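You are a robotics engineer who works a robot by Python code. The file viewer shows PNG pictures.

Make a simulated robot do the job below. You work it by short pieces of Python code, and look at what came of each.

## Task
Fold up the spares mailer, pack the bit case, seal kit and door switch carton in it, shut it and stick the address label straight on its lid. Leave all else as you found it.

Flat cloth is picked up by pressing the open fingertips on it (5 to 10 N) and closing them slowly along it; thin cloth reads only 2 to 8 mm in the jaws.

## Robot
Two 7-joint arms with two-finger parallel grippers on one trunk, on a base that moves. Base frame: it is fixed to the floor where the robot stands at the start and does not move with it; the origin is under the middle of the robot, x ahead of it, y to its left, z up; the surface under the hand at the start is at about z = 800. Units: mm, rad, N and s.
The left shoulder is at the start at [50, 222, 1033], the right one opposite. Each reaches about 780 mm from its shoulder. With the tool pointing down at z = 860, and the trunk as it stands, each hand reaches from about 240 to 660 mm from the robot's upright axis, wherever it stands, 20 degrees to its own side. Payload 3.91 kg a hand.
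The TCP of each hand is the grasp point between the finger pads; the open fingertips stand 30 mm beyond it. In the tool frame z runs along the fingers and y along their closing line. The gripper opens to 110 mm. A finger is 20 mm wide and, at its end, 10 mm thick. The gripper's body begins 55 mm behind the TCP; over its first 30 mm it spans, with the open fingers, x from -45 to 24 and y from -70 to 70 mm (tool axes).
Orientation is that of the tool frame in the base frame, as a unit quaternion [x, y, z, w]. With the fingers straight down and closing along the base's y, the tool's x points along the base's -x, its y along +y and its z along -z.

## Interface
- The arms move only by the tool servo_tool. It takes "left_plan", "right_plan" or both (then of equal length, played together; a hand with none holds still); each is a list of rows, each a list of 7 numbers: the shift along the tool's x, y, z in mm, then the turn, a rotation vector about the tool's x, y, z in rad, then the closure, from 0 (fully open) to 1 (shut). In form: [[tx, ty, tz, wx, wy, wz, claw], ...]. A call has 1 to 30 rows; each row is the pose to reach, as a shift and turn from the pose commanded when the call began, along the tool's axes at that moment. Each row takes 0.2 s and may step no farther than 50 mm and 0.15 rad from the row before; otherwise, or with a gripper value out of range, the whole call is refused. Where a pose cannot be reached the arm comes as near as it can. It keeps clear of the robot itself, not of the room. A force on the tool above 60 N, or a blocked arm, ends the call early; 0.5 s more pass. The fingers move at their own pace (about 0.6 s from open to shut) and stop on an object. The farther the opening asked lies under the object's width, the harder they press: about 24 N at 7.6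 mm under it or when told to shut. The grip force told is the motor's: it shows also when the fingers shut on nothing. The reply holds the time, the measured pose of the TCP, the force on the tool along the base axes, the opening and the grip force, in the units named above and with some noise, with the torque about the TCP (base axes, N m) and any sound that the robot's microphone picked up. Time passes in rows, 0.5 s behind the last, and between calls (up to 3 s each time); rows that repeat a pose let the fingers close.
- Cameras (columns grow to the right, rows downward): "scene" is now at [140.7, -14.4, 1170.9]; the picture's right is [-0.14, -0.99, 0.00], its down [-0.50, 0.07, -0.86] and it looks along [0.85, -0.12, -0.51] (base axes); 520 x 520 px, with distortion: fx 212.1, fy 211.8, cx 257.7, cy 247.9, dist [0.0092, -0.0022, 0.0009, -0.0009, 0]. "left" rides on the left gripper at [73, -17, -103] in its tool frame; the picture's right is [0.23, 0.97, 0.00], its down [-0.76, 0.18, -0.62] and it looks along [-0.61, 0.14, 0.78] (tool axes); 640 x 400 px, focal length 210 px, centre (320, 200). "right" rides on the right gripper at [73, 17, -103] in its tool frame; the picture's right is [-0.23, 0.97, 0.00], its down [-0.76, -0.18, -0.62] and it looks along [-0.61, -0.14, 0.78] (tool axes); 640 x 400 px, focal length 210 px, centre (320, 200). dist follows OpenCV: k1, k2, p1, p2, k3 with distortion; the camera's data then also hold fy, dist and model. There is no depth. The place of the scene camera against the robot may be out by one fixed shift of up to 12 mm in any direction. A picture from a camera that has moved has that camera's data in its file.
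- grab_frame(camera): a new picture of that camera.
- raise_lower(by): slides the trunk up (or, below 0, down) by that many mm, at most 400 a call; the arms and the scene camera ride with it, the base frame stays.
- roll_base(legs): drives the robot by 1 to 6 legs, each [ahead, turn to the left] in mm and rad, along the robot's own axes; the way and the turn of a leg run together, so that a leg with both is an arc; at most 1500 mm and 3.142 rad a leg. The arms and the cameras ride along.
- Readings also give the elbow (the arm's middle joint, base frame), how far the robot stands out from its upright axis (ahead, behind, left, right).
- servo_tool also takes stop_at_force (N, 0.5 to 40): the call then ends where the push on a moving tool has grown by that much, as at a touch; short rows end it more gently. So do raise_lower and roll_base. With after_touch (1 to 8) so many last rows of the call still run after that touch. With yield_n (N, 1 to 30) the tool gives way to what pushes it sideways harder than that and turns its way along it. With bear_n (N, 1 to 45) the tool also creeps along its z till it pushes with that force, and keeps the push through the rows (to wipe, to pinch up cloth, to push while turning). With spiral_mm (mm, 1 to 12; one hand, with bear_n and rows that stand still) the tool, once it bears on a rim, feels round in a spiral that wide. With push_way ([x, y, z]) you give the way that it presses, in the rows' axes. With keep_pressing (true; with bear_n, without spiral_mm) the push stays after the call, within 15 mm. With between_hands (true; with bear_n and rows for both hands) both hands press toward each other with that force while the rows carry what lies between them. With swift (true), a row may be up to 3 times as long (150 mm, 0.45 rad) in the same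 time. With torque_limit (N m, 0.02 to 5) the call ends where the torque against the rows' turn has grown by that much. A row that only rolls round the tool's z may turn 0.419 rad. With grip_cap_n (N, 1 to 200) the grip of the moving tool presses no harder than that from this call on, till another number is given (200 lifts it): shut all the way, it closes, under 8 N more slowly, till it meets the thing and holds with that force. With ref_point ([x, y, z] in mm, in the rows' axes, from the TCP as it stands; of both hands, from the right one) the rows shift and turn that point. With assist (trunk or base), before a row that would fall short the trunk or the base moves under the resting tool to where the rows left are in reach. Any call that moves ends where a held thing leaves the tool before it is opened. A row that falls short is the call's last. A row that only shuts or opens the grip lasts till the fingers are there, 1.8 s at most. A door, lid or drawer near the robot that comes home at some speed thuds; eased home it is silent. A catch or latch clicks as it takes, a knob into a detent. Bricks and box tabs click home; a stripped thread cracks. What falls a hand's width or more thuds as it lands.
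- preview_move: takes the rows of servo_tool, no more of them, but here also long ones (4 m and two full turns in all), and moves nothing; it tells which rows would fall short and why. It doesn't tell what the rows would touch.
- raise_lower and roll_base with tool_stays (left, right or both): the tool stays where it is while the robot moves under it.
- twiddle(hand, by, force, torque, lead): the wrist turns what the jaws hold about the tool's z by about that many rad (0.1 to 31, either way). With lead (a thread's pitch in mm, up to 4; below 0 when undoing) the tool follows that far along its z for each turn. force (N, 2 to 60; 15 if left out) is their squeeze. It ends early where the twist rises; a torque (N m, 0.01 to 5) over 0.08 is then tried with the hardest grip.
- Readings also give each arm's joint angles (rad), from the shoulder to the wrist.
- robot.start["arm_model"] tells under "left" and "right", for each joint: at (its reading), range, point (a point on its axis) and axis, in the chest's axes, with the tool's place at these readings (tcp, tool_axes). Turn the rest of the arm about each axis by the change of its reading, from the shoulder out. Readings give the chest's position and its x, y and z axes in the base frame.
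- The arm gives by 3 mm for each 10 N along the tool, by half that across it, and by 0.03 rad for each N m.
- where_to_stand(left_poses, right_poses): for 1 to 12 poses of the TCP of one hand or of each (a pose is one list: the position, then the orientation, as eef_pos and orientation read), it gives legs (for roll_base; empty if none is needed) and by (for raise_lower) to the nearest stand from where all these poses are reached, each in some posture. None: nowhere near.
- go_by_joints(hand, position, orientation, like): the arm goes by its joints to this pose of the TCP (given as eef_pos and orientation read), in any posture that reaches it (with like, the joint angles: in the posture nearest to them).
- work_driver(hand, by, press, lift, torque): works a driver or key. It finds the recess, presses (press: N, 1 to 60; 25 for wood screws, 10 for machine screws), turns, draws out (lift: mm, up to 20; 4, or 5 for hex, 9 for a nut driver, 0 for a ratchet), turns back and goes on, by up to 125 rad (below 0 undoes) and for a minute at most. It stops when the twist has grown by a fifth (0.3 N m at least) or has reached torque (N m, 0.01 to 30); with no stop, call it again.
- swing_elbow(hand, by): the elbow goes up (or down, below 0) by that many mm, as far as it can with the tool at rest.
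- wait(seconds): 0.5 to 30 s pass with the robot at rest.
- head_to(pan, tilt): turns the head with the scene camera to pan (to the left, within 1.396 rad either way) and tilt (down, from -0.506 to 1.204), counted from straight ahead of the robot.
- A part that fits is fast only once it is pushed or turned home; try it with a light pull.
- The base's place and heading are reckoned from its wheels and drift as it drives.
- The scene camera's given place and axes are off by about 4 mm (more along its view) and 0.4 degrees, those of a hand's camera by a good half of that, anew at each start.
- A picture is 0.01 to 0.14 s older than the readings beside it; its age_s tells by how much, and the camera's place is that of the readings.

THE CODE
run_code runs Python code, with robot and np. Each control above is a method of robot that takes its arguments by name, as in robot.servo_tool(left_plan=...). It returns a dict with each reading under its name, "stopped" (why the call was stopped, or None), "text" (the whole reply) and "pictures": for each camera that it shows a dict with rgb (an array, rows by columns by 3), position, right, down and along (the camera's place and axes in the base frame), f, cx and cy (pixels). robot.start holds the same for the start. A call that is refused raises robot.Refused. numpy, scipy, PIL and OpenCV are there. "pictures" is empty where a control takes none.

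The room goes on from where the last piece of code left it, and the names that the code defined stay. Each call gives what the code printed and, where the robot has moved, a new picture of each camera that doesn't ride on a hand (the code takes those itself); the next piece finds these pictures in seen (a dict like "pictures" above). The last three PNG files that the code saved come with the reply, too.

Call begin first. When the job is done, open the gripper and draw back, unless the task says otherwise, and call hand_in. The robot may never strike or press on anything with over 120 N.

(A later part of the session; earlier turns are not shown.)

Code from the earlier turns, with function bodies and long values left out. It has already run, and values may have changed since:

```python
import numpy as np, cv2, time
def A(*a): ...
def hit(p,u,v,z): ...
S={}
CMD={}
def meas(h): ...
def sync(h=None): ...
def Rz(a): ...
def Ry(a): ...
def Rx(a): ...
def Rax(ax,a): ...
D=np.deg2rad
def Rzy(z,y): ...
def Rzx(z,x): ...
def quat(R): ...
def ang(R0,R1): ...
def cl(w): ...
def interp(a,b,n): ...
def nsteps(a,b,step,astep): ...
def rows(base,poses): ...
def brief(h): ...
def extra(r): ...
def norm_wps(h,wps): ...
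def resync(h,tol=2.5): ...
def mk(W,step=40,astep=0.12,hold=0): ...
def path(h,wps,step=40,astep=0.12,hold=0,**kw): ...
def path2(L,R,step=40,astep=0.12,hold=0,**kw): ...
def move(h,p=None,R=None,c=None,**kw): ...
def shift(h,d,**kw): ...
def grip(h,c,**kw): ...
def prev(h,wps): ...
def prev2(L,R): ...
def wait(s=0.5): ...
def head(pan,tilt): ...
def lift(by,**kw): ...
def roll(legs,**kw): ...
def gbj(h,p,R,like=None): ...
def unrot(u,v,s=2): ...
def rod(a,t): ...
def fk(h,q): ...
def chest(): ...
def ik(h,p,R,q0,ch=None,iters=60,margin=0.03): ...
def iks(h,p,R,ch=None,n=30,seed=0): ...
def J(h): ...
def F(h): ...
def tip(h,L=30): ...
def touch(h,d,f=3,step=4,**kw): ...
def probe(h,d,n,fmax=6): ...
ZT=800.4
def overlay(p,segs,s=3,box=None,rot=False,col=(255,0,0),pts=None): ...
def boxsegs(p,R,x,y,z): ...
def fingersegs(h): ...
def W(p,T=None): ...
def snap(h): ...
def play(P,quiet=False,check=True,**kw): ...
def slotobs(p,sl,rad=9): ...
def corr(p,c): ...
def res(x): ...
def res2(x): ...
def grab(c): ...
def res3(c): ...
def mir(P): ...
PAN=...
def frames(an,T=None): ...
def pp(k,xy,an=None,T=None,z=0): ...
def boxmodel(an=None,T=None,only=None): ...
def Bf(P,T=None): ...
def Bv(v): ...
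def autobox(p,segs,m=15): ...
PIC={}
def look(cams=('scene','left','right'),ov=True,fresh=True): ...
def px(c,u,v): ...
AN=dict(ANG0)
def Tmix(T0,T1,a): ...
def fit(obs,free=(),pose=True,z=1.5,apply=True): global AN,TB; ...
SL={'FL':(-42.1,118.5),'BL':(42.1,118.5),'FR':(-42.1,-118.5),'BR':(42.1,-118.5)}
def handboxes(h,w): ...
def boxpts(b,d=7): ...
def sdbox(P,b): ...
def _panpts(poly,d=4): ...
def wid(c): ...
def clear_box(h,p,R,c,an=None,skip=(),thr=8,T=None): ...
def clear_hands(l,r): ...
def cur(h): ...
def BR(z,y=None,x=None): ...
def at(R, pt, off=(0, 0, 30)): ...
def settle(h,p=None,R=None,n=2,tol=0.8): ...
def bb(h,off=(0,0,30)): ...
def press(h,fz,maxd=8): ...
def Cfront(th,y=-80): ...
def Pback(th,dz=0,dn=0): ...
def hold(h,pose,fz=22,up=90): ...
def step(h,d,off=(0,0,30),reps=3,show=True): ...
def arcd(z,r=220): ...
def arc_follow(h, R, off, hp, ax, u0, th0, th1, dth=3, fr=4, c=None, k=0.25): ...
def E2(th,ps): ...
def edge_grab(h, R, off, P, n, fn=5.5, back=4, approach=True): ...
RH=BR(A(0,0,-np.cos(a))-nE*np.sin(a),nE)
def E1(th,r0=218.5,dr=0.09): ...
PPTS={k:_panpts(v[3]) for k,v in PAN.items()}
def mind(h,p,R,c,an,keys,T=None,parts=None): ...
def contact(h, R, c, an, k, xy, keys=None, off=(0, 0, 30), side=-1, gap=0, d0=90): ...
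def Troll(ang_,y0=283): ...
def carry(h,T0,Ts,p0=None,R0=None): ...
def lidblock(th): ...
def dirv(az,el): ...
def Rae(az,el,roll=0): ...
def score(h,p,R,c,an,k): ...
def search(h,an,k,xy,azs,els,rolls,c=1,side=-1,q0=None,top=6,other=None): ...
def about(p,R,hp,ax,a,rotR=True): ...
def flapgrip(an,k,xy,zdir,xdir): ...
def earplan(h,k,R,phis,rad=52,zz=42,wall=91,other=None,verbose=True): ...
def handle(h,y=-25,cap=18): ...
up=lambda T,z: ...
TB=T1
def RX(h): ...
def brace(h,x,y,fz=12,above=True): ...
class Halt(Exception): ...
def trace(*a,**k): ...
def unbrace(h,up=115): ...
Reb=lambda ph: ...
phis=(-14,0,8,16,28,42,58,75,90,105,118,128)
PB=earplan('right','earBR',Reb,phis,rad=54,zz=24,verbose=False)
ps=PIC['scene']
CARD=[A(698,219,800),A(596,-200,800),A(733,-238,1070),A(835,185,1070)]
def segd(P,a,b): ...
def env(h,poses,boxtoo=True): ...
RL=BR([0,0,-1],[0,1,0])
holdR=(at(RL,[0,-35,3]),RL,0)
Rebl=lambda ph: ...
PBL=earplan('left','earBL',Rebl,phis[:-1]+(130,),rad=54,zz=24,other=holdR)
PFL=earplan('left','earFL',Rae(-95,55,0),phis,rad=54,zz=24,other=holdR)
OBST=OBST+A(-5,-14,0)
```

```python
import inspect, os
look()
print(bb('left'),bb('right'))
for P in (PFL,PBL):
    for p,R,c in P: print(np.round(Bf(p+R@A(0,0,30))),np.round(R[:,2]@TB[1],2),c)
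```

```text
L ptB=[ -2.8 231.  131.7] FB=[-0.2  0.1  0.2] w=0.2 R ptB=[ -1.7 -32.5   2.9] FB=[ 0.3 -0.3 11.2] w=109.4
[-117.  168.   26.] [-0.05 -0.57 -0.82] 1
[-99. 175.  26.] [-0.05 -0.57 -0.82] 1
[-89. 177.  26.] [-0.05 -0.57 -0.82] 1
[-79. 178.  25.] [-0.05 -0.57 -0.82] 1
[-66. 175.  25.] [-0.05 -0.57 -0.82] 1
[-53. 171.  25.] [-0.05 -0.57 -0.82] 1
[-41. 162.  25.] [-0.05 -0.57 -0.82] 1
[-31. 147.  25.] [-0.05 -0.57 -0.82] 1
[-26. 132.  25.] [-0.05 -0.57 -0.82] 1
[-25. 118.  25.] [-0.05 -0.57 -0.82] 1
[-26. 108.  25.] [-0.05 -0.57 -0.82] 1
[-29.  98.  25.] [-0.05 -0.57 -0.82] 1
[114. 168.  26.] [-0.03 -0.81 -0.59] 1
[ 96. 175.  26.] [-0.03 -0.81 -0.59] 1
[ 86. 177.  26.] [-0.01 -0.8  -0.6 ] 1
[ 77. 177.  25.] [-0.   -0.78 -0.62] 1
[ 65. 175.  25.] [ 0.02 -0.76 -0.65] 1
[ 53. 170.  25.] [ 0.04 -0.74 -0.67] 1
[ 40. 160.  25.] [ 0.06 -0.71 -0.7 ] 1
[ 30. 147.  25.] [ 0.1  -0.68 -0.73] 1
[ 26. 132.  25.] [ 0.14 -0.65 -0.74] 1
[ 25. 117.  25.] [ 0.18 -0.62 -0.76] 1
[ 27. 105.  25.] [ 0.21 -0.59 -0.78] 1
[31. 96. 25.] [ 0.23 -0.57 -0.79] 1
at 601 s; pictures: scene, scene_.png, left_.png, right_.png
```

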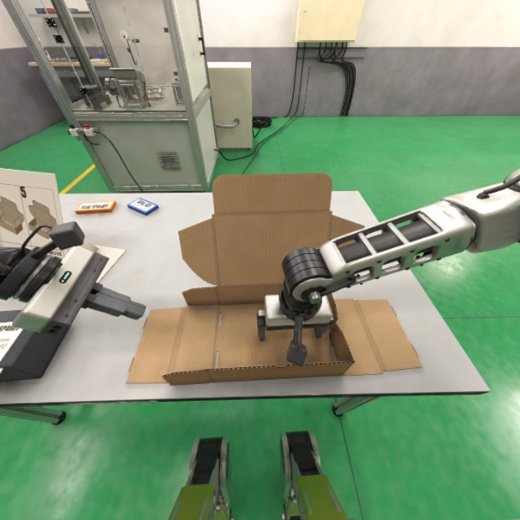

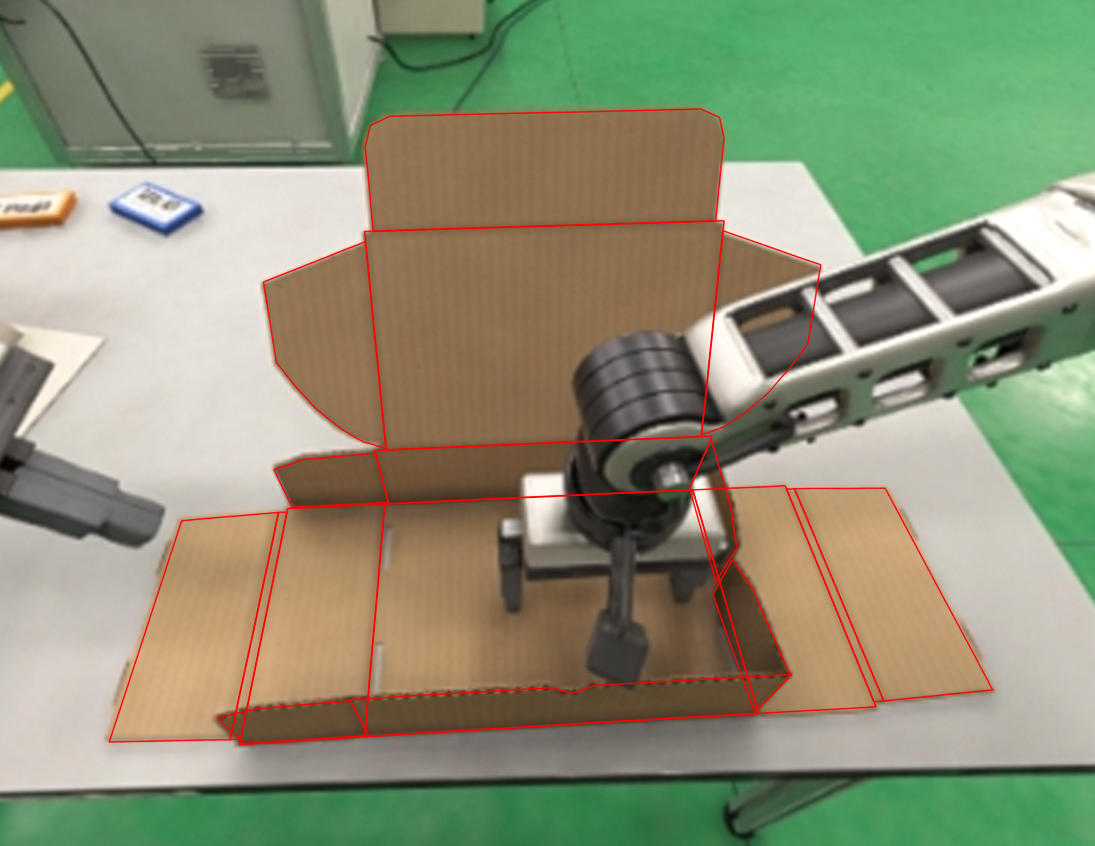

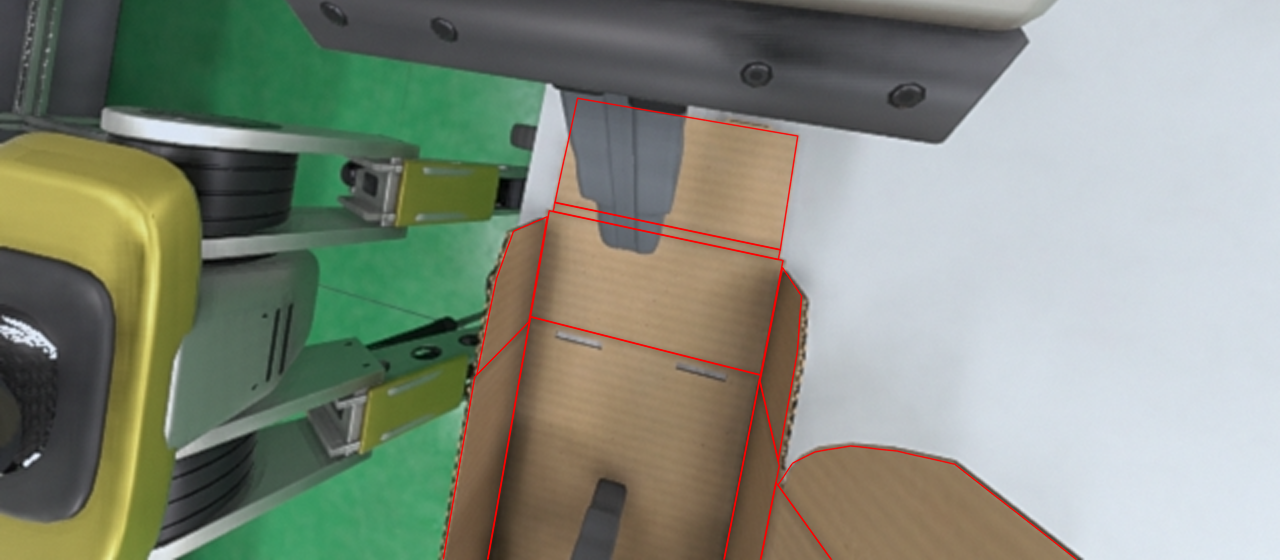

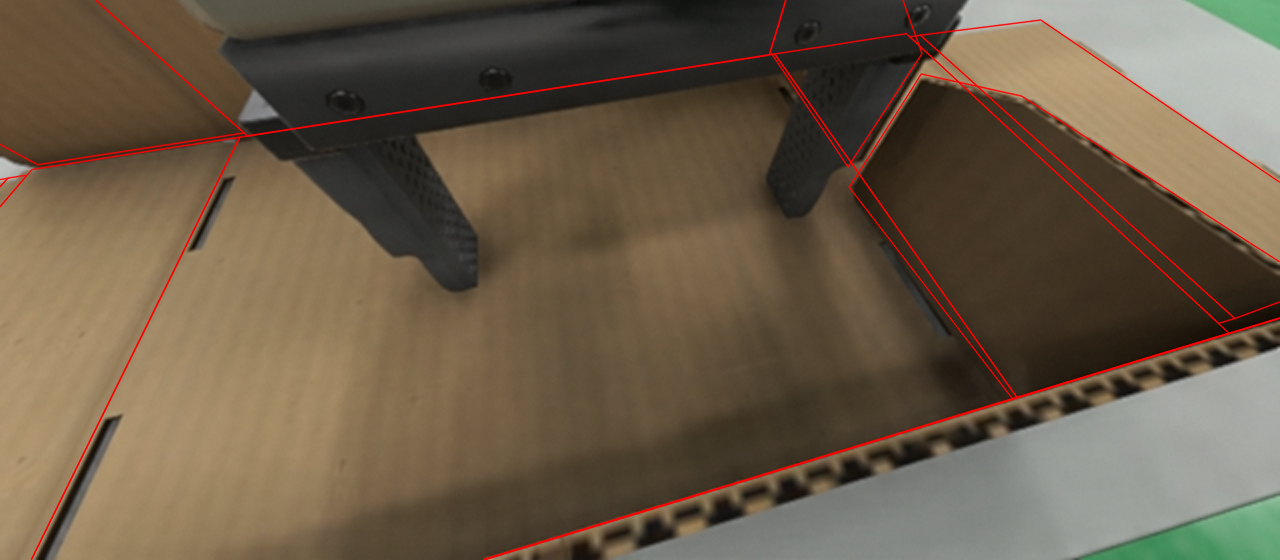

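```python
R0_=PFL[0][1]
Rl=Rae(-92,52,0)
wps=[(at(Rl,[-20,228,70]),Rl,1),(at(R0_,[-70,226,40]),R0_,1),(at(R0_,[-117,215,30]),R0_,1),PFL[0]]
P=mk({'left':wps},step=15)['left']
print(prev('left',P+PFL[1:]) if len(P)+len(PFL)<=31 else len(P))
print(env('left',P+PFL))
for p,R,c in P: 
    cb=clear_box('left',p,R,c)
    if cb: print(np.round(Bf(p+R[:,2]*30)),cb)
print([clear_hands(x,cur('right')) for x in PFL[::3]+[PFL[-1]]])
```

```text
every row is in reach
((100, 28, 'arm'), (97, 28, 'forearm-box'))
[(131.7, 'cam/body'), (129.9, 'cam/body'), (113.9, 'cam/body'), (73.1, 'tip-/fin+'), (54.2, 'tip-/fin+')]
at 601 s; pictures: scene
```

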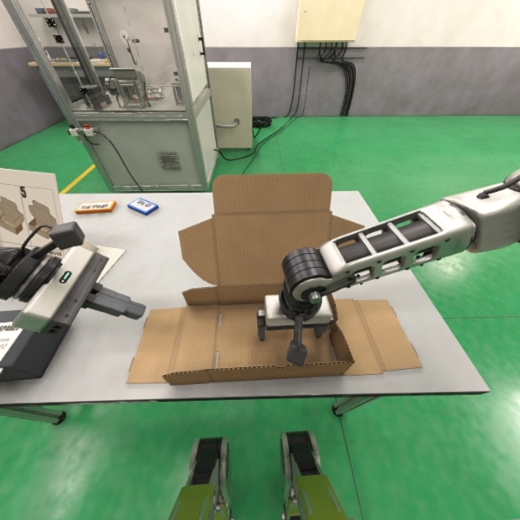

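```python
path('left',wps,step=25,quiet=True); settle('left'); print(bb('left'))
try:
    trace('left',PFL[1:],reps=0,fmax=5)
    path('left',[PFL[-2],PFL[-3],PFL[-4],PFL[-5],PFL[-6]],quiet=True)
    AN['earFL']=90
except Halt as e: print('halt',e)
look(('scene','left'))
print(bb('left'),bb('right'))
```

```text
L ptB=[-117.3  168.9   23.4] FB=[ 0.6  0.2 -0.4] w=0.2
L ptB=[-98.2 176.5  26.5] FB=[-0.2 -0.5 -0.7] w=0.2 | o [-0.8 -0.4 11.9] 
L ptB=[-86.8 176.8  26.6] FB=[0.2 0.4 0.9] w=0.2 | o [ 0.4 -0.6 13. ] 
L ptB=[-80.6 177.1  24.1] FB=[-0.7 -0.3 -0.4] w=0.2 | o [-0.6 -0.9 11.7] 
L ptB=[-65.8 175.2  25.3] FB=[-2.3 -0.6 -1.3] w=0.2 | o [-0.4 -1.6 12.5] 
L ptB=[-52.9 170.   23.2] FB=[-0.7  0.8  0. ] w=0.2 | o [-0.2 -0.6 12.1] 
L ptB=[-40.7 161.6  23.3] FB=[-1.5  0.7 -0.7] w=0.2 | o [-0.5 -1.1 12.3] 
L ptB=[-28.8 146.3  22.8] FB=[-0.1  1.  -0.6] w=0.2 | o [-0.3 -1.8 12.1] 
L ptB=[-25.7 131.7  23.8] FB=[ 0.5  0.3 -0.2] w=0.2 | o [ 0.5 -1.8 12.6] 
L ptB=[-25.4 117.6  21.2] FB=[0.9 0.9 0.5] w=0.2 | o [ 0.8 -1.1 11.8] 
L ptB=[-25.6 108.3  23.1] FB=[-1.   1.5  0.5] w=0.2 | o [-0.5 -2.3 11.9] 
L ptB=[-29.1  98.3  22.8] FB=[0.1 2.  0.5] w=0.2 | o [-0.4 -0.9 12.7] 
L ptB=[-40.1 161.6  24.6] FB=[ 0.9 -0.8 -0.5] w=0.2 R ptB=[ -1.7 -32.4   2.9] FB=[-0.3 -0.6 13.3] w=109.5
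at 613 s; pictures: scene, scene_.png, left_.png
```

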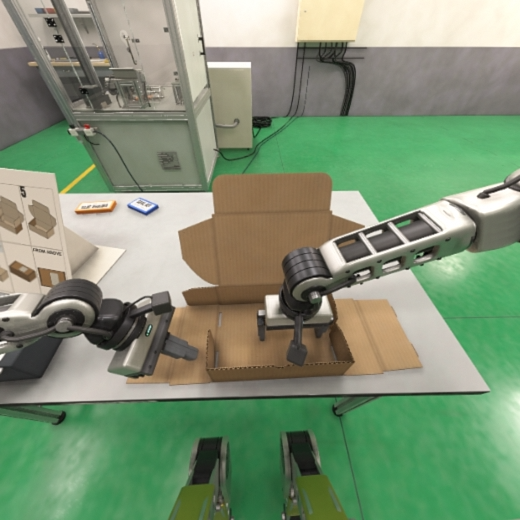

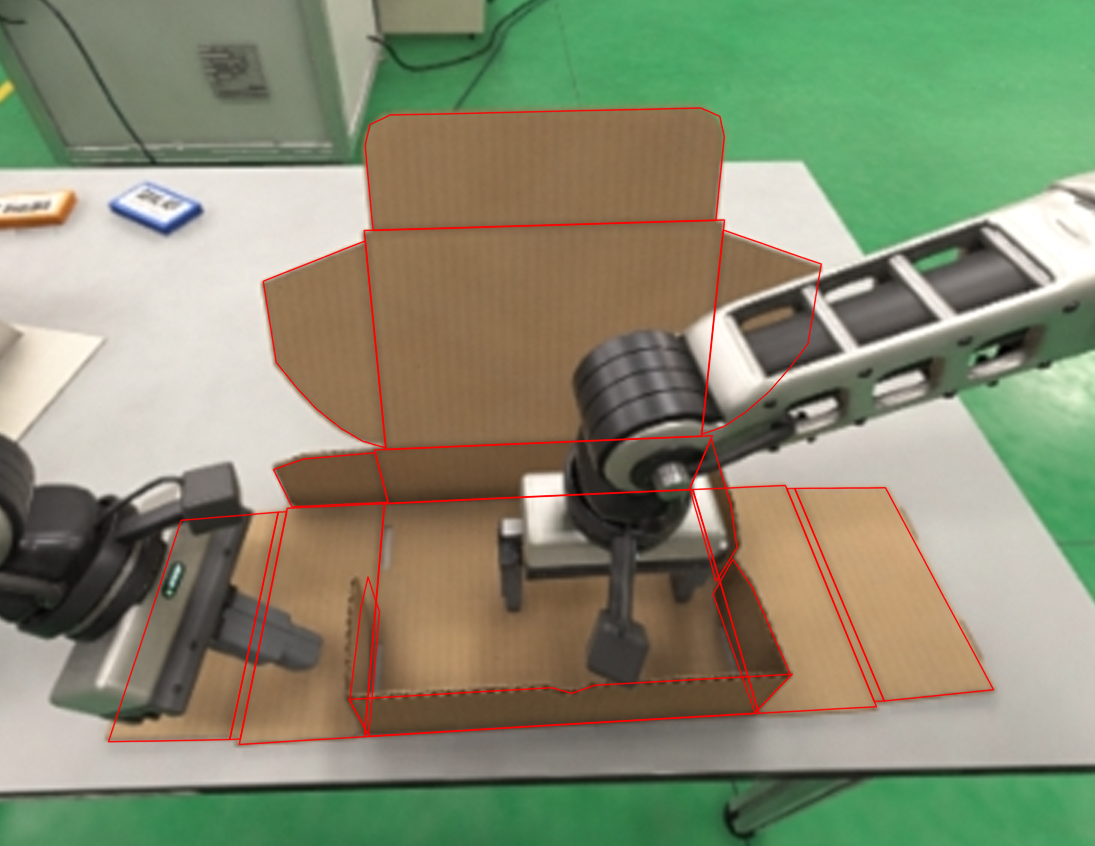

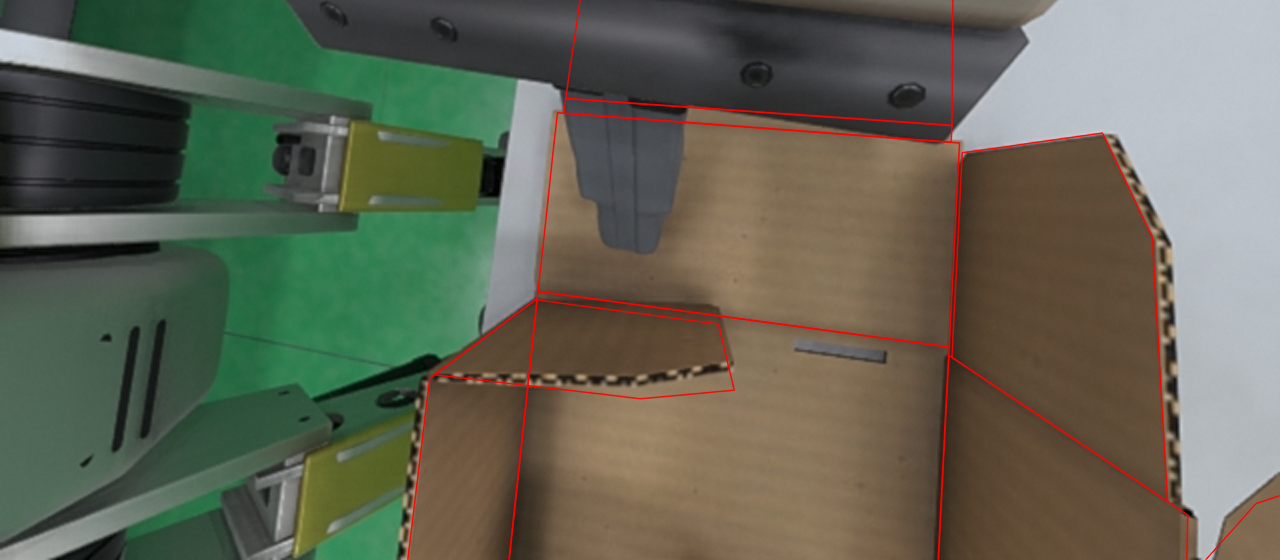

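```python
AN['earFL']=85
Rebl=lambda ph: Rae(-np.interp(ph,[0,60,128],[82,80,68]),np.interp(ph,[0,60,128],[42,46,52]),0)
PBL=earplan('left','earBL',Rebl,[-12,0,10,22,36,52,68,86,102,116,126,134],rad=54,zz=24,other=cur('right'))
R0_=PBL[0][1]
Rm=Rae(-80,48,0)
wps=[(at(Rm,[-20,190,45]),Rm,1),(at(R0_,[50,212,45]),R0_,1),(at(R0_,[80,216,35]),R0_,1),(at(R0_,[112,208,30]),R0_,1),PBL[0]]
P=mk({'left':wps},step=18)['left']
print(len(P),prev('left',P+PBL[1:]) if len(P)+len(PBL)<=31 else len(P))
print(env('left',P),env('left',PBL))
for p,R,c in P: 
    cb=clear_box('left',p,R,c)
    if cb: print(np.round(Bf(p+R[:,2]*30)),cb)
```

```text
-12 [116. 169.  26.] {'dustL:cam': 7.0} (147.5, 'tip+/body')
0 [100. 175.  26.] {} (147.3, 'tip+/body')
10 [ 87. 178.  26.] {} (145.5, 'tip+/body')
22 [ 72. 177.  25.] {} (142.1, 'tip+/body')
36 [ 58. 173.  25.] {} (134.3, 'tip+/fin+')
52 [ 45. 165.  25.] {} (123.3, 'tip+/fin+')
68 [ 34. 153.  25.] {} (108.6, 'tip+/fin+')
86 [ 27. 137.  25.] {} (91.3, 'tip+/fin+')
102 [ 25. 120.  25.] {'earFL:fin+': 7.3} (73.9, 'tip+/fin+')
116 [ 27. 107.  25.] {'earFL:fin+': 3.9} (61.0, 'tip+/fin+')
126 [29. 99. 25.] {'dustL:body': 6.5, 'earFL:fin+': 2.6} (53.4, 'tip+/fin+')
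134 [32. 93. 25.] {'dustL:body': 3.2, 'earFL:fin+': 5.8, 'earFL:body': 7.5} (48.6, 'tip+/fin+')
15 every row is in reach
((38, 11, 'hand'), (103, 14, 'forearm-box')) ((51, 0, 'hand'), (94, 11, 'forearm-box'))
[116. 169.  26.] {'dustL:cam': 7.0}
at 613 s; pictures: scene
```

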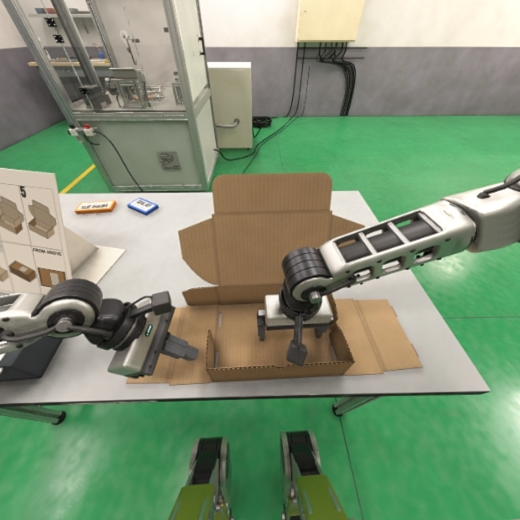

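```python
path('left',wps,step=20,quiet=True); settle('left'); print(bb('left'))
try:
    trace('left',PBL[1:],reps=0,fmax=5)
    path('left',[PBL[-2],PBL[-3],PBL[-4],PBL[-5],PBL[-6]],quiet=True)
    AN['earBL']=90
    Rm=Rae(-85,50,0)
    move('left',at(Rm,[0,200,70]),Rm,quiet=True)
except Halt as e: print('halt',e)
look(('scene','left'))
print(bb('left'),bb('right'))
```

```text
L ptB=[115.8 167.6  25.7] FB=[ 0.7 -0.1 -0.2] w=0.2
L ptB=[100.9 176.2  27. ] FB=[0.1 0.5 0. ] w=0.2 | o [-0.5 -0.  13. ] 
L ptB=[ 87.7 177.3  24.9] FB=[ 1.  -0.6  0.5] w=0.2 | o [ 0.1 -0.2 13.3] 
L ptB=[ 72.2 177.4  26.1] FB=[1.8 0.9 1.2] w=0.2 | o [-0.5 -0.8 12.4] 
L ptB=[ 59.6 172.5  25.6] FB=[ 1.3  0.2 -0.7] w=0.2 | o [-0.4 -0.5 13.3] 
L ptB=[ 47.6 165.2  26.2] FB=[1.5 0.  0.1] w=0.2 | o [-1.2 -0.5 12.5] 
L ptB=[ 34.7 154.1  27. ] FB=[ 1.1  1.2 -0.9] w=0.2 | o [-0.4 -1.8 11.4] 
L ptB=[ 27.9 137.4  27.1] FB=[ 1.   0.1 -0.7] w=0.2 | o [-0.1 -2.6 12.3] 
L ptB=[ 26.6 118.2  25.4] FB=[-0.4  0.1  0. ] w=0.2 | o [ 0.  -0.5 12.2] 
L ptB=[ 27.9 105.7  24.3] FB=[ 0.6  1.2 -1. ] w=0.2 | o [-0.2 -0.7 12.9] 
L ptB=[30.2 98.  24.7] FB=[-0.4  1.2  0. ] w=0.2 | o [-0.2 -0.  12.4] 
L ptB=[32.2 93.3 23.9] FB=[-0.4  2.4 -0.5] w=0.2 | o [-0.3 -0.3 13. ] 
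L ptB=[  1.7 201.1  68.7] FB=[-0.1  0.3  0.1] w=0.2 R ptB=[ -1.7 -32.4   2.9] FB=[-0.3 -0.4 12. ] w=109.8
at 627 s; pictures: scene, scene_.png, left_.png
```

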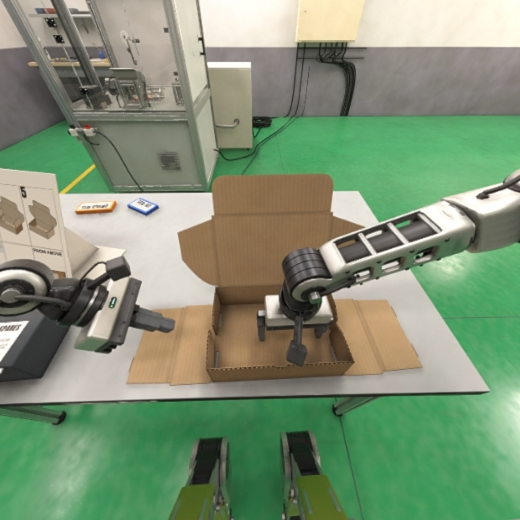

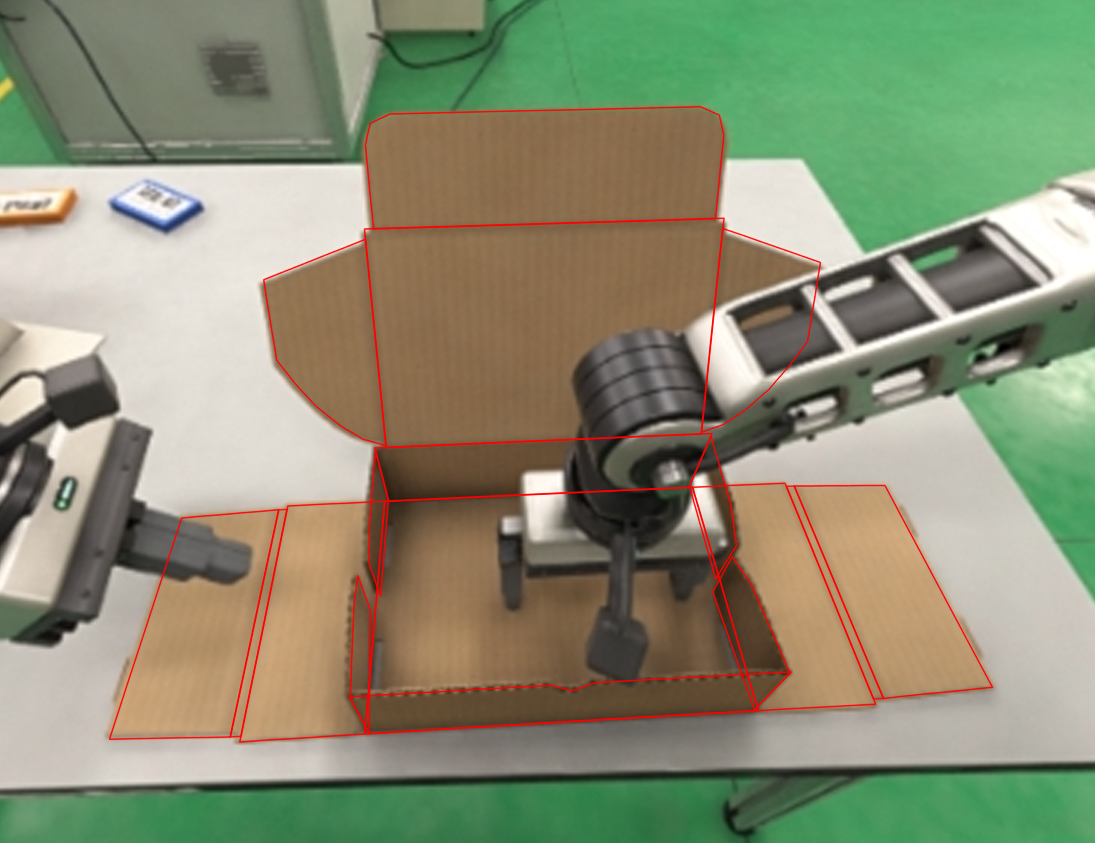

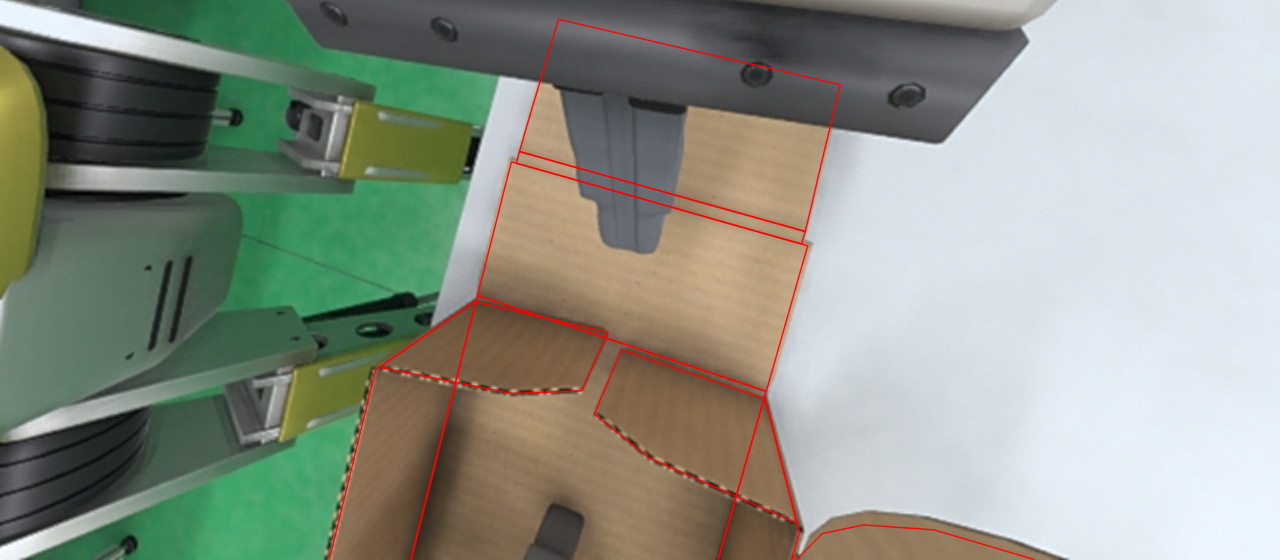

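```python
AN['earBL']=91
def RS(sy,e): return BR([0,-sy*np.cos(D(e)),-np.sin(D(e))],x=[-1,0,0])
def sidean(sy,s,ph):
    L='L' if sy>0 else 'R'; an=dict(AN); an['side'+L]=s; a=min(ph*0.58,90); an['strip'+L]=a; an['inner'+L]=ph-a
    if s>80: an['earF'+L]=max(an['earF'+L],90); an['earB'+L]=max(an['earB'+L],90)
    return an
def sideplan(h,sy,tab,other=None,verbose=True):
    L='L' if sy>0 else 'R'; P=[]; ANS=[]
    for s,ph,e,w,r2 in tab:
        an=sidean(sy,s,ph); R=RS(sy,e); off=(0,-sy*(w/2+5),30)
        p=contact(h,R,cl(w),an,'inner'+L,(0,sy*(207.5+r2)),off=off,d0=35); P.append((p,R,cl(w))); ANS.append(an)
        if verbose:
            cb=clear_box(h,p,R,cl(w),an,thr=6)
            ch=clear_hands(*((other,P[-1]) if h=='right' else (P[-1],other))) if other else ''
            print((s,ph,e,w),'in',np.round(Bf(p+R@A(0,-sy*w/2,30))[1:]),'out',np.round(Bf(p+R@A(0,sy*w/2,30))[1:]),cb,ch)
    return P,ANS
TAB=[(16,9,40,0,36),(24,14,40,0,36),(33,19,40,0,36),(43,22,40,0,36),(53,22,40,0,36),(63,22,40,0,36),(72,22,42,10,36),(81,22,44,22,36),(90,22,46,34,36),(90,36,50,42,36),(90,52,55,42,36),(90,68,60,42,36),(90,84,66,42,36),(90,98,72,42,36),(90,112,78,42,38),(90,125,84,42,42),(90,138,90,42,50)]
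holdR2=(at(BR([0,0,-1],x=[-1,0,0]),[0,-55,3]),BR([0,0,-1],x=[-1,0,0]),cl(80))
PS,ANS=sideplan('left',1,TAB,other=holdR2)
print(prev('left',PS)); print(env('left',PS))
```

```text
(16, 9, 40, 0) in [250.  15.] out [250.  15.] {'innerL:fin-': 0.0} (235.4, 'tip-/body')
(24, 14, 40, 0) in [240.  43.] out [240.  43.] {'innerL:fin-': 0.0} (219.7, 'tip-/body')
(33, 19, 40, 0) in [224.  68.] out [224.  68.] {'innerL:tip-': 0.7, 'innerL:fin-': 0.0} (201.0, 'tip-/body')
(43, 22, 40, 0) in [207.  86.] out [207.  86.] {'innerL:tip-': 0.1, 'innerL:fin-': 4.5} (184.0, 'tip-/body')
(53, 22, 40, 0) in [191.  98.] out [191.  98.] {'innerL:tip-': 0.1} (167.3, 'tip-/body')
(63, 22, 40, 0) in [172. 108.] out [172. 108.] {'innerL:tip-': 0.1} (148.8, 'tip-/body')
(72, 22, 42, 10) in [154. 113.] out [161. 106.] {'innerL:tip-': 0.0} (130.4, 'tip-/body')
(81, 22, 44, 22) in [135. 116.] out [151. 100.] {'innerL:tip-': 0.0} (111.4, 'tip-/body')
(90, 22, 46, 34) in [116. 116.] out [141.  92.] {'innerL:tip-': 0.1} (92.3, 'tip-/body')
(90, 36, 50, 42) in [107. 111.] out [139.  84.] {'innerL:tip-': 0.0} (82.3, 'tip-/body')
(90, 52, 55, 42) in [ 98. 104.] out [132.  80.] {'innerL:tip-': 0.0} (72.8, 'tip-/body')
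(90, 68, 60, 42) in [92. 96.] out [128.  75.] {'sideL:tip+': 2.7, 'stripL:tip+': 3.5, 'innerL:tip-': 0.0} (66.5, 'tip-/body')
(90, 84, 66, 42) in [89. 87.] out [127.  70.] {'sideL:tip+': 1.1, 'stripL:tip+': 4.1, 'innerL:tip-': 0.1} (62.6, 'tip-/body')
(90, 98, 72, 42) in [88. 79.] out [128.  66.] {'sideL:tip+': 1.6, 'stripL:tip+': 5.3, 'innerL:tip-': 0.1} (61.1, 'body/body')
(90, 112, 78, 42) in [78. 91.] out [119.  82.] {'sideL:tip+': 1.5, 'stripL:tip+': 0.0, 'innerL:tip+': 0.0} (50.5, 'fin-/body')
(90, 125, 84, 42) in [69. 84.] out [111.  80.] {'sideL:tip+': 2.5, 'stripL:tip+': -2.6, 'innerL:tip+': -2.6} (37.2, 'body/body')
(90, 138, 90, 42) in [64. 65.] out [106.  65.] {'earFL:tip+': 5.8, 'earBL:tip+': 4.3, 'stripL:tip+': 1.0, 'innerL:tip+': -5.9} (12.4, 'body/body')
every row is in reach
((28, 0, 'arm'), (105, 16, 'forearm-box'))
at 627 s; pictures: scene
```

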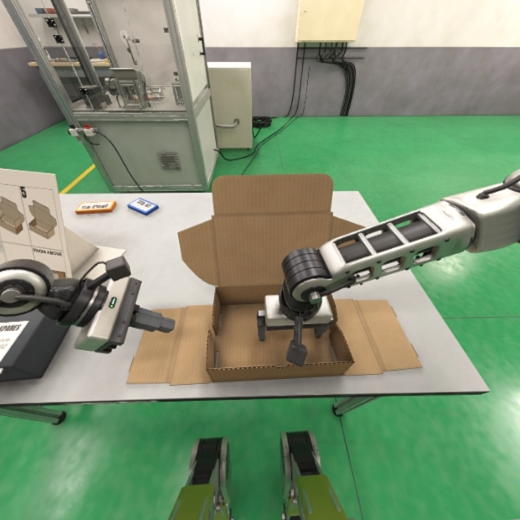

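```python
Rm=RS(1,55)
print(prev('left',[(at(Rm,[0,215,110]),Rm)]), env('left',[(at(Rm,[0,215,110]),Rm,1)]))
move('left',at(Rm,[0,215,110]),Rm,quiet=True)
shift('right',[0,0,10],quiet=True); sync('right'); shift('right',[0,0,105],quiet=True)
print(S["right joints allow a turn about the tool's z of"] if "right joints allow a turn about the tool's z of" in S else '', J('right'))
handle('right',25); print(bb('right'))
T0=TB; T1=(TB[0]+A(0,-70,0),TB[1])
path('right',[(p+A(0,0,0.5),R,c) for p,R,c in carry('right',T0,[T1])],step=15,quiet=True); TB=T1
look(); print(bb('right'))
```

```text
every row is in reach ((133, 0, 'hand'), (180, 0, 'forearm-box'))
[4.538, -1.396] [ 1.695  0.585 -1.808  2.222 -1.599  1.379 -1.511]
R p=[ 420.1 -639.8  866. ] err=[-1.2  0.6 -0.9] aerr=0.009 F=[-0.7, 0.2, 0.0] T=[0.04, 0.02, 0.02] w=2.7 g=23.3
R ptB=[-80.7  25.4  35.6] FB=[-0.7  0.2  0. ] w=2.7
R ptB=[-83.   23.7  36.4] FB=[-0.3  0.3  0.7] w=2.5
at 644 s; pictures: scene, scene_.png, left_.png, right_.png
```

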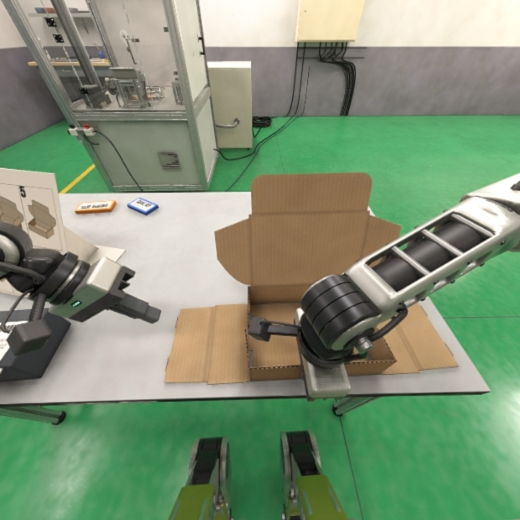

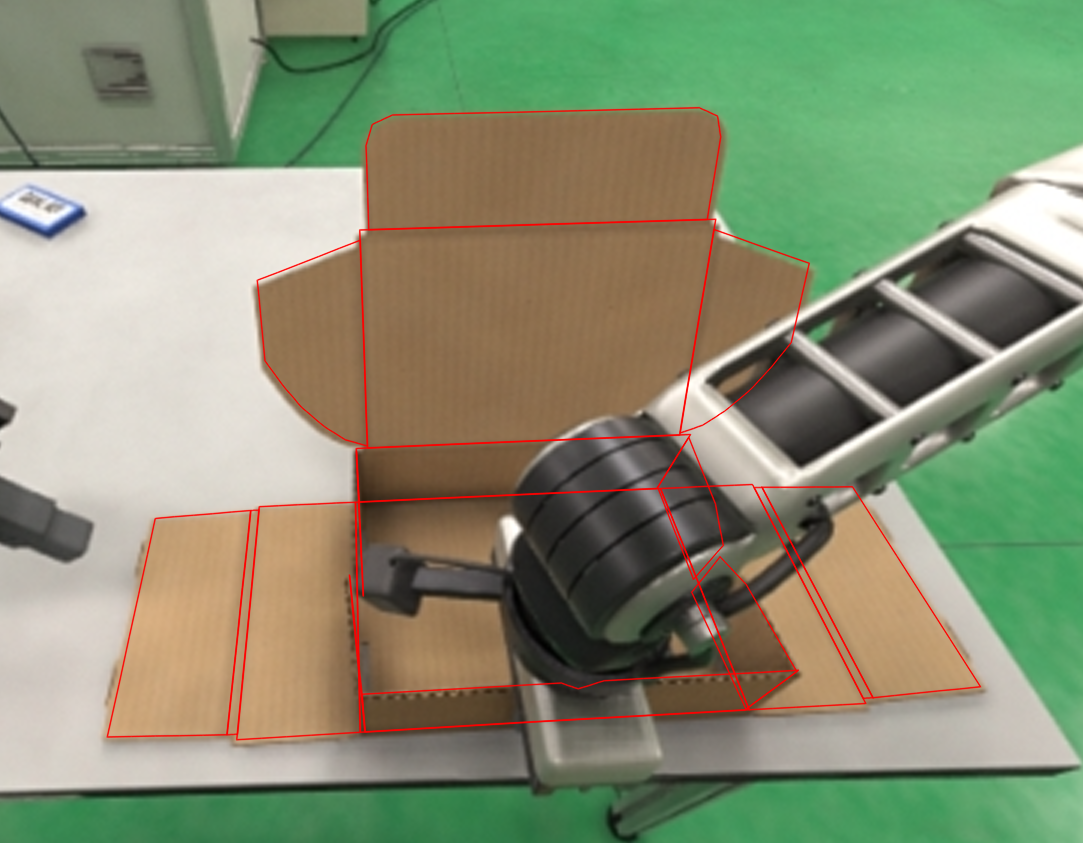

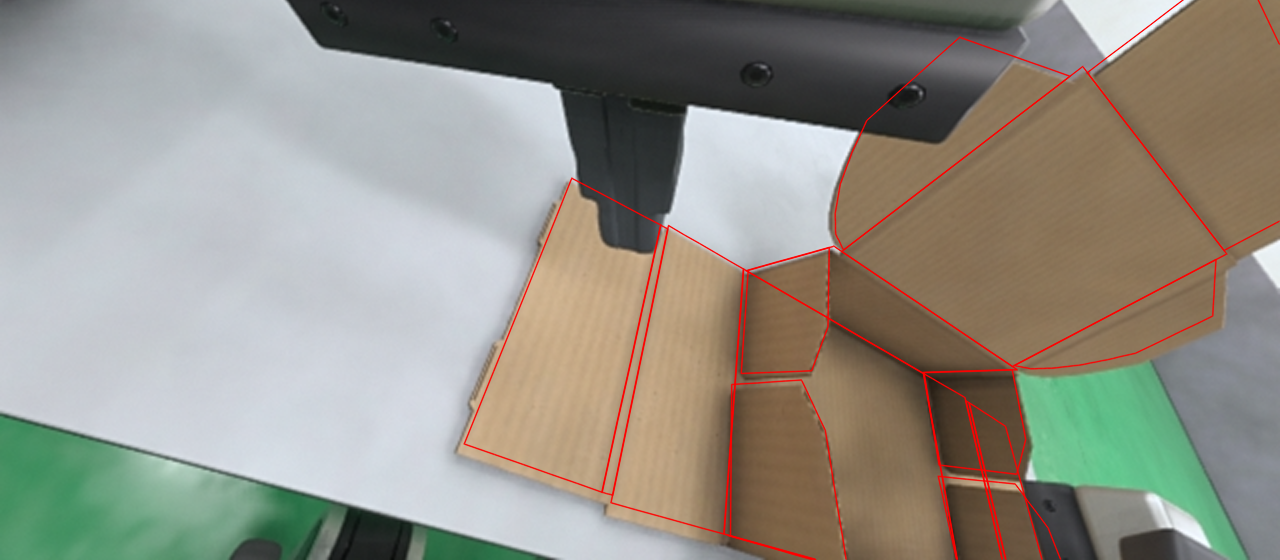

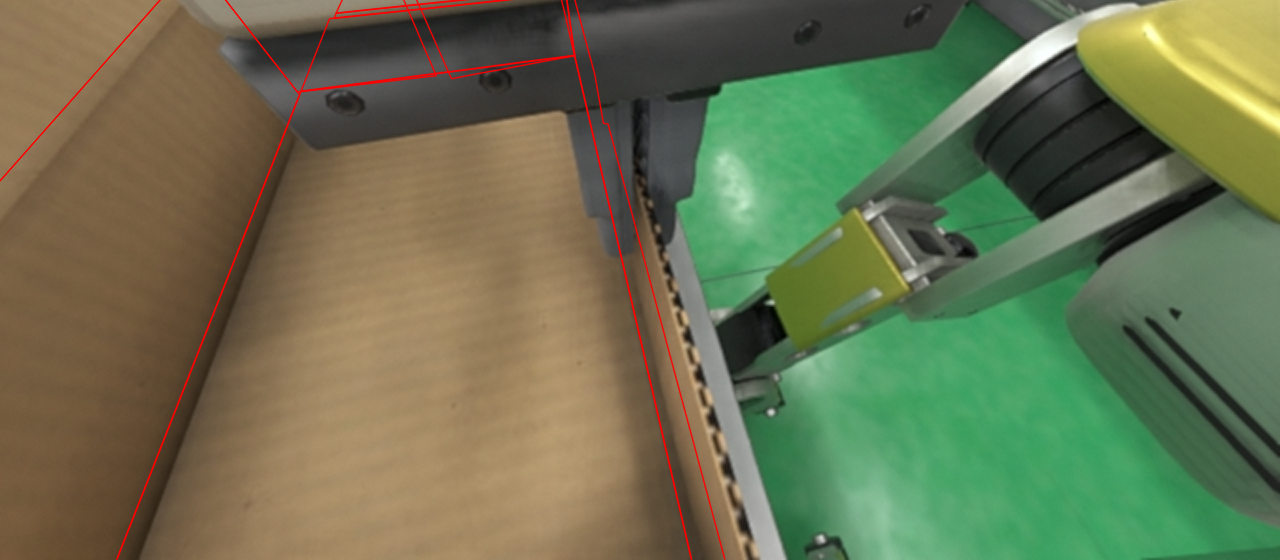

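```python
R40=RS(1,40)
wp=[(at(R40,[0,305,60]),R40,1),(at(R40,[0,305,13]),R40,1)]
print(prev('left',wp),env('left',mk({'left':wp},step=20)['left']),clear_box('left',*wp[-1],thr=15))
e_=env('left',mk({'left':wp},step=20)['left'])
if e_[0][0]>15:
    path('left',wp,step=25,quiet=True); settle('left'); print(bb('left'))
    T0=TB; pH,RH=CMD['right']
    RL=carry('right',T0,[Troll(-a,-283) for a in (2,4,6,8,9)])
    path('right',RL,step=12,quiet=True); print(bb('right'))
    TB_=TB; TB=Troll(-9,-283); look(('scene','left')); TB=TB_
```

```text
every row is in reach ((32, 6, 'arm'), (195, 6, 'forearm-box')) {'table:tip+': 5.3, 'table:tip-': 13.0, 'table:body': 12.5}
L ptB=[  1.4 303.   12.3] FB=[ 0.5  0.6 -0.5] w=0.2
Traceback (most recent call last):
  File "code105", line 9, in <module>
    path('right',RL,step=12,quiet=True); print(bb('right'))
    ~~~~^^^^^^^^^^^^^^^^^^^^^^^^^^^^^^^
  File "code22", line 11, in play
    if 'every row is in reach' not in r['text'] or 'short' in r['text']: raise RuntimeError('PREVIEW: '+r['text'])
                                                                         ^^^^^^^^^^^^^^^^^^^^^^^^^^^^^^^^^^^^^^^^^
RuntimeError: PREVIEW: right hand would fall short: row 4, 5 (row 4: joint 4 at its end (1 is at the shoulder); short by 7.0 mm and 0.017 rad; the last pose is in reach with the trunk moved by 50.0 mm; with assist the robot looks for a place from which the rows are in reach)
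at 646 s; pictures: scene
```

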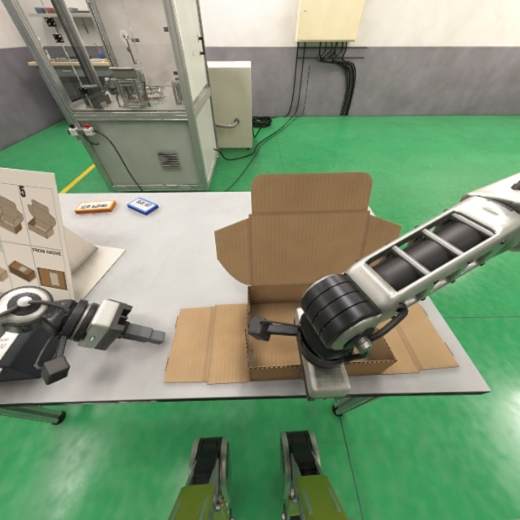

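```python
print(S['trunk travel left (down, up)'])
cL,cR=CMD['left'],CMD['right']
lift(70,tool_stays='both'); print(bb('left'),bb('right'))
CMD['left'],CMD['right']=cL,cR
settle('left'); settle('right'); print(bb('left'),bb('right'),S['left_elbow'],S['right_elbow'])
RL=carry('right',T0,[Troll(-a,-283) for a in (2,4,6,8,9)],pH,RH)
path('right',RL,step=12,quiet=True); print(bb('right'))
TB_=TB; TB=Troll(-9,-283); look(('scene','left')); TB=TB_
```

```text
[-404.0, 79.0]
left hand out of reach, approached as far as the arm can: row 1 None [187.7, -611.8, 1209.5]
L ptB=[  1.  304.4  11.4] FB=[ 0.2 -0.1  0.4] w=0.2 R ptB=[-82.4  22.9  36.5] FB=[ 0.1 -0.1  0.3] w=2.5
L ptB=[ -0.3 304.3  11.1] FB=[-0.   0.1 -0.2] w=0.2 R ptB=[-78.   23.9  39. ] FB=[-0.1 -0.2 -0.1] w=2.9 [248.4, -153.8, 1028.3] [496.6, -968.9, 1167.6]
R ptB=[-77.8  15.3  86.8] FB=[-0.3 -0.5 -0.5] w=2.9
at 652 s; pictures: scene, scene_.png, left_.png
```

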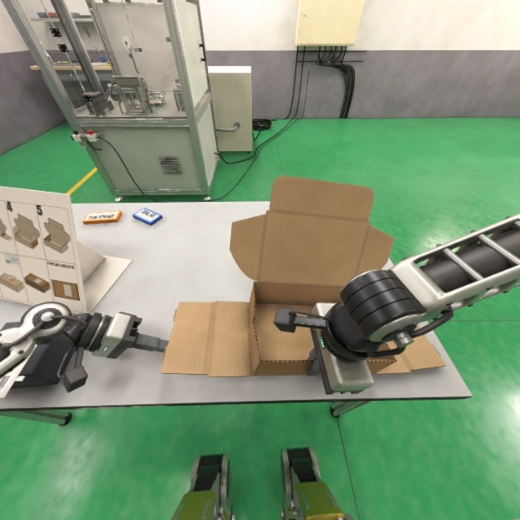

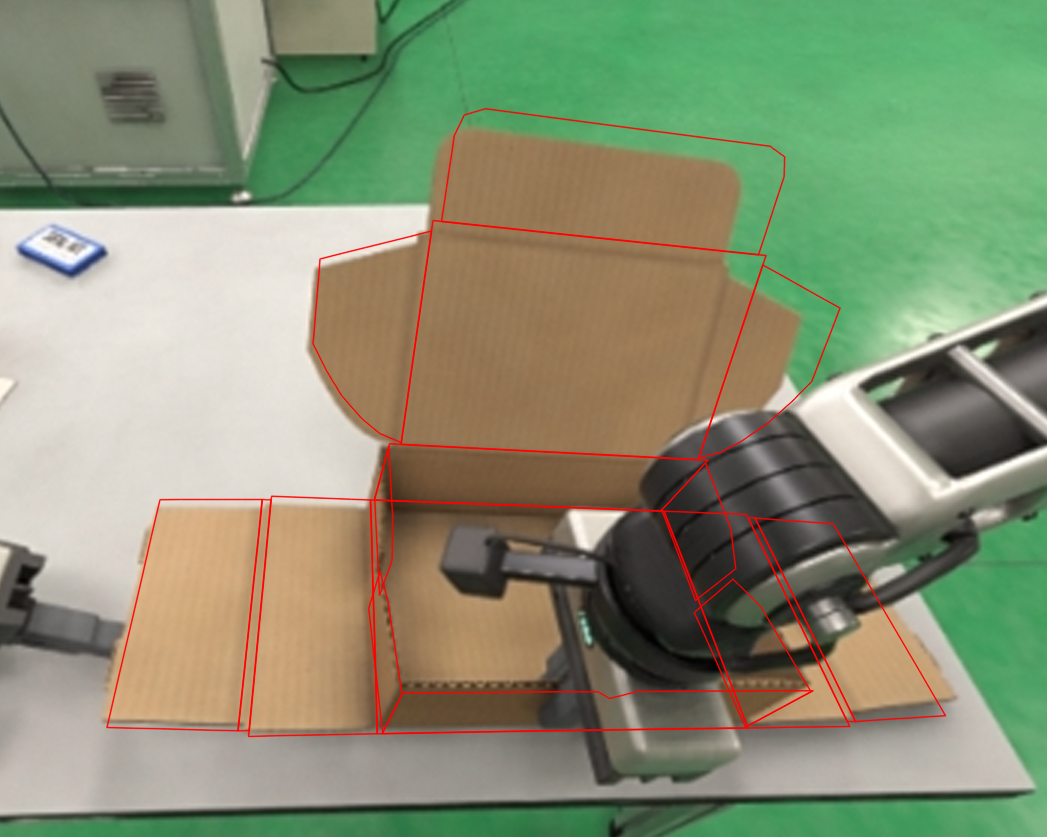

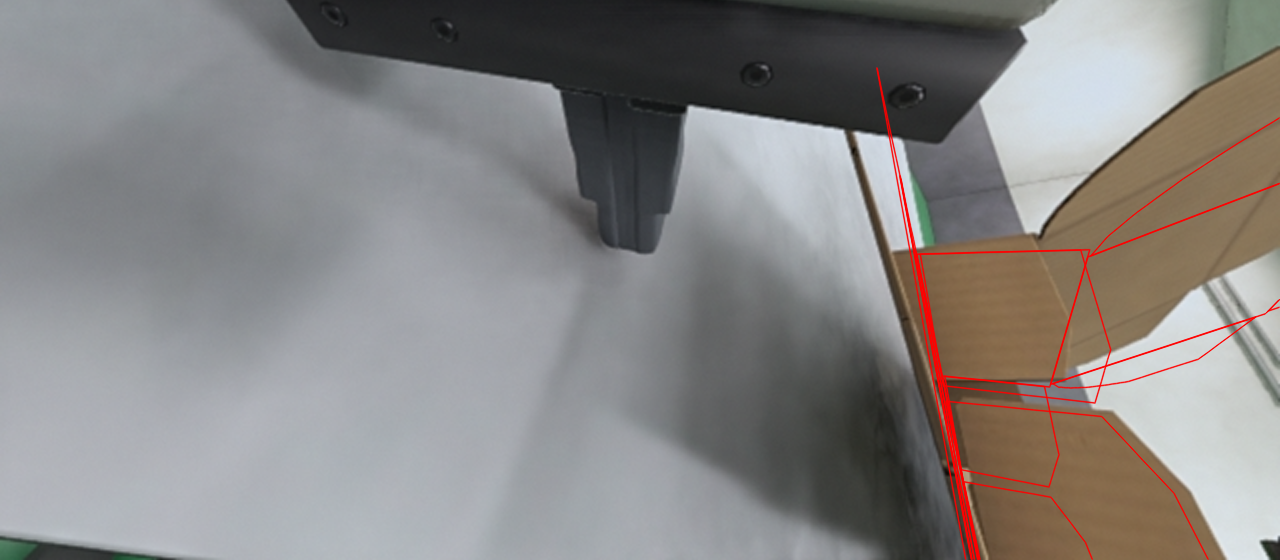

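```python
path('left',[(at(R40,[0,242,14]),R40,1)],step=25,quiet=True); print(bb('left'))
path('right',RL[-2::-1]+[(pH,RH,1)],step=14,quiet=True); print(bb('right'),bb('left'))
grip('right',cl(30),quiet=True); sync('right'); shift('right',[0,0,70],quiet=True)
look(('scene','left','right'))
```

```text
L ptB=[  1.1 240.5  12.4] FB=[-0.1 -0.  -0.8] w=0.2
R ptB=[-77.8  24.5  38. ] FB=[0.9 0.4 0.5] w=2.9 L ptB=[  0.6 240.8  11.9] FB=[-0.1 -0.1  0.3] w=0.2
at 657 s; pictures: scene, scene_.png, left_.png, right_.png
```

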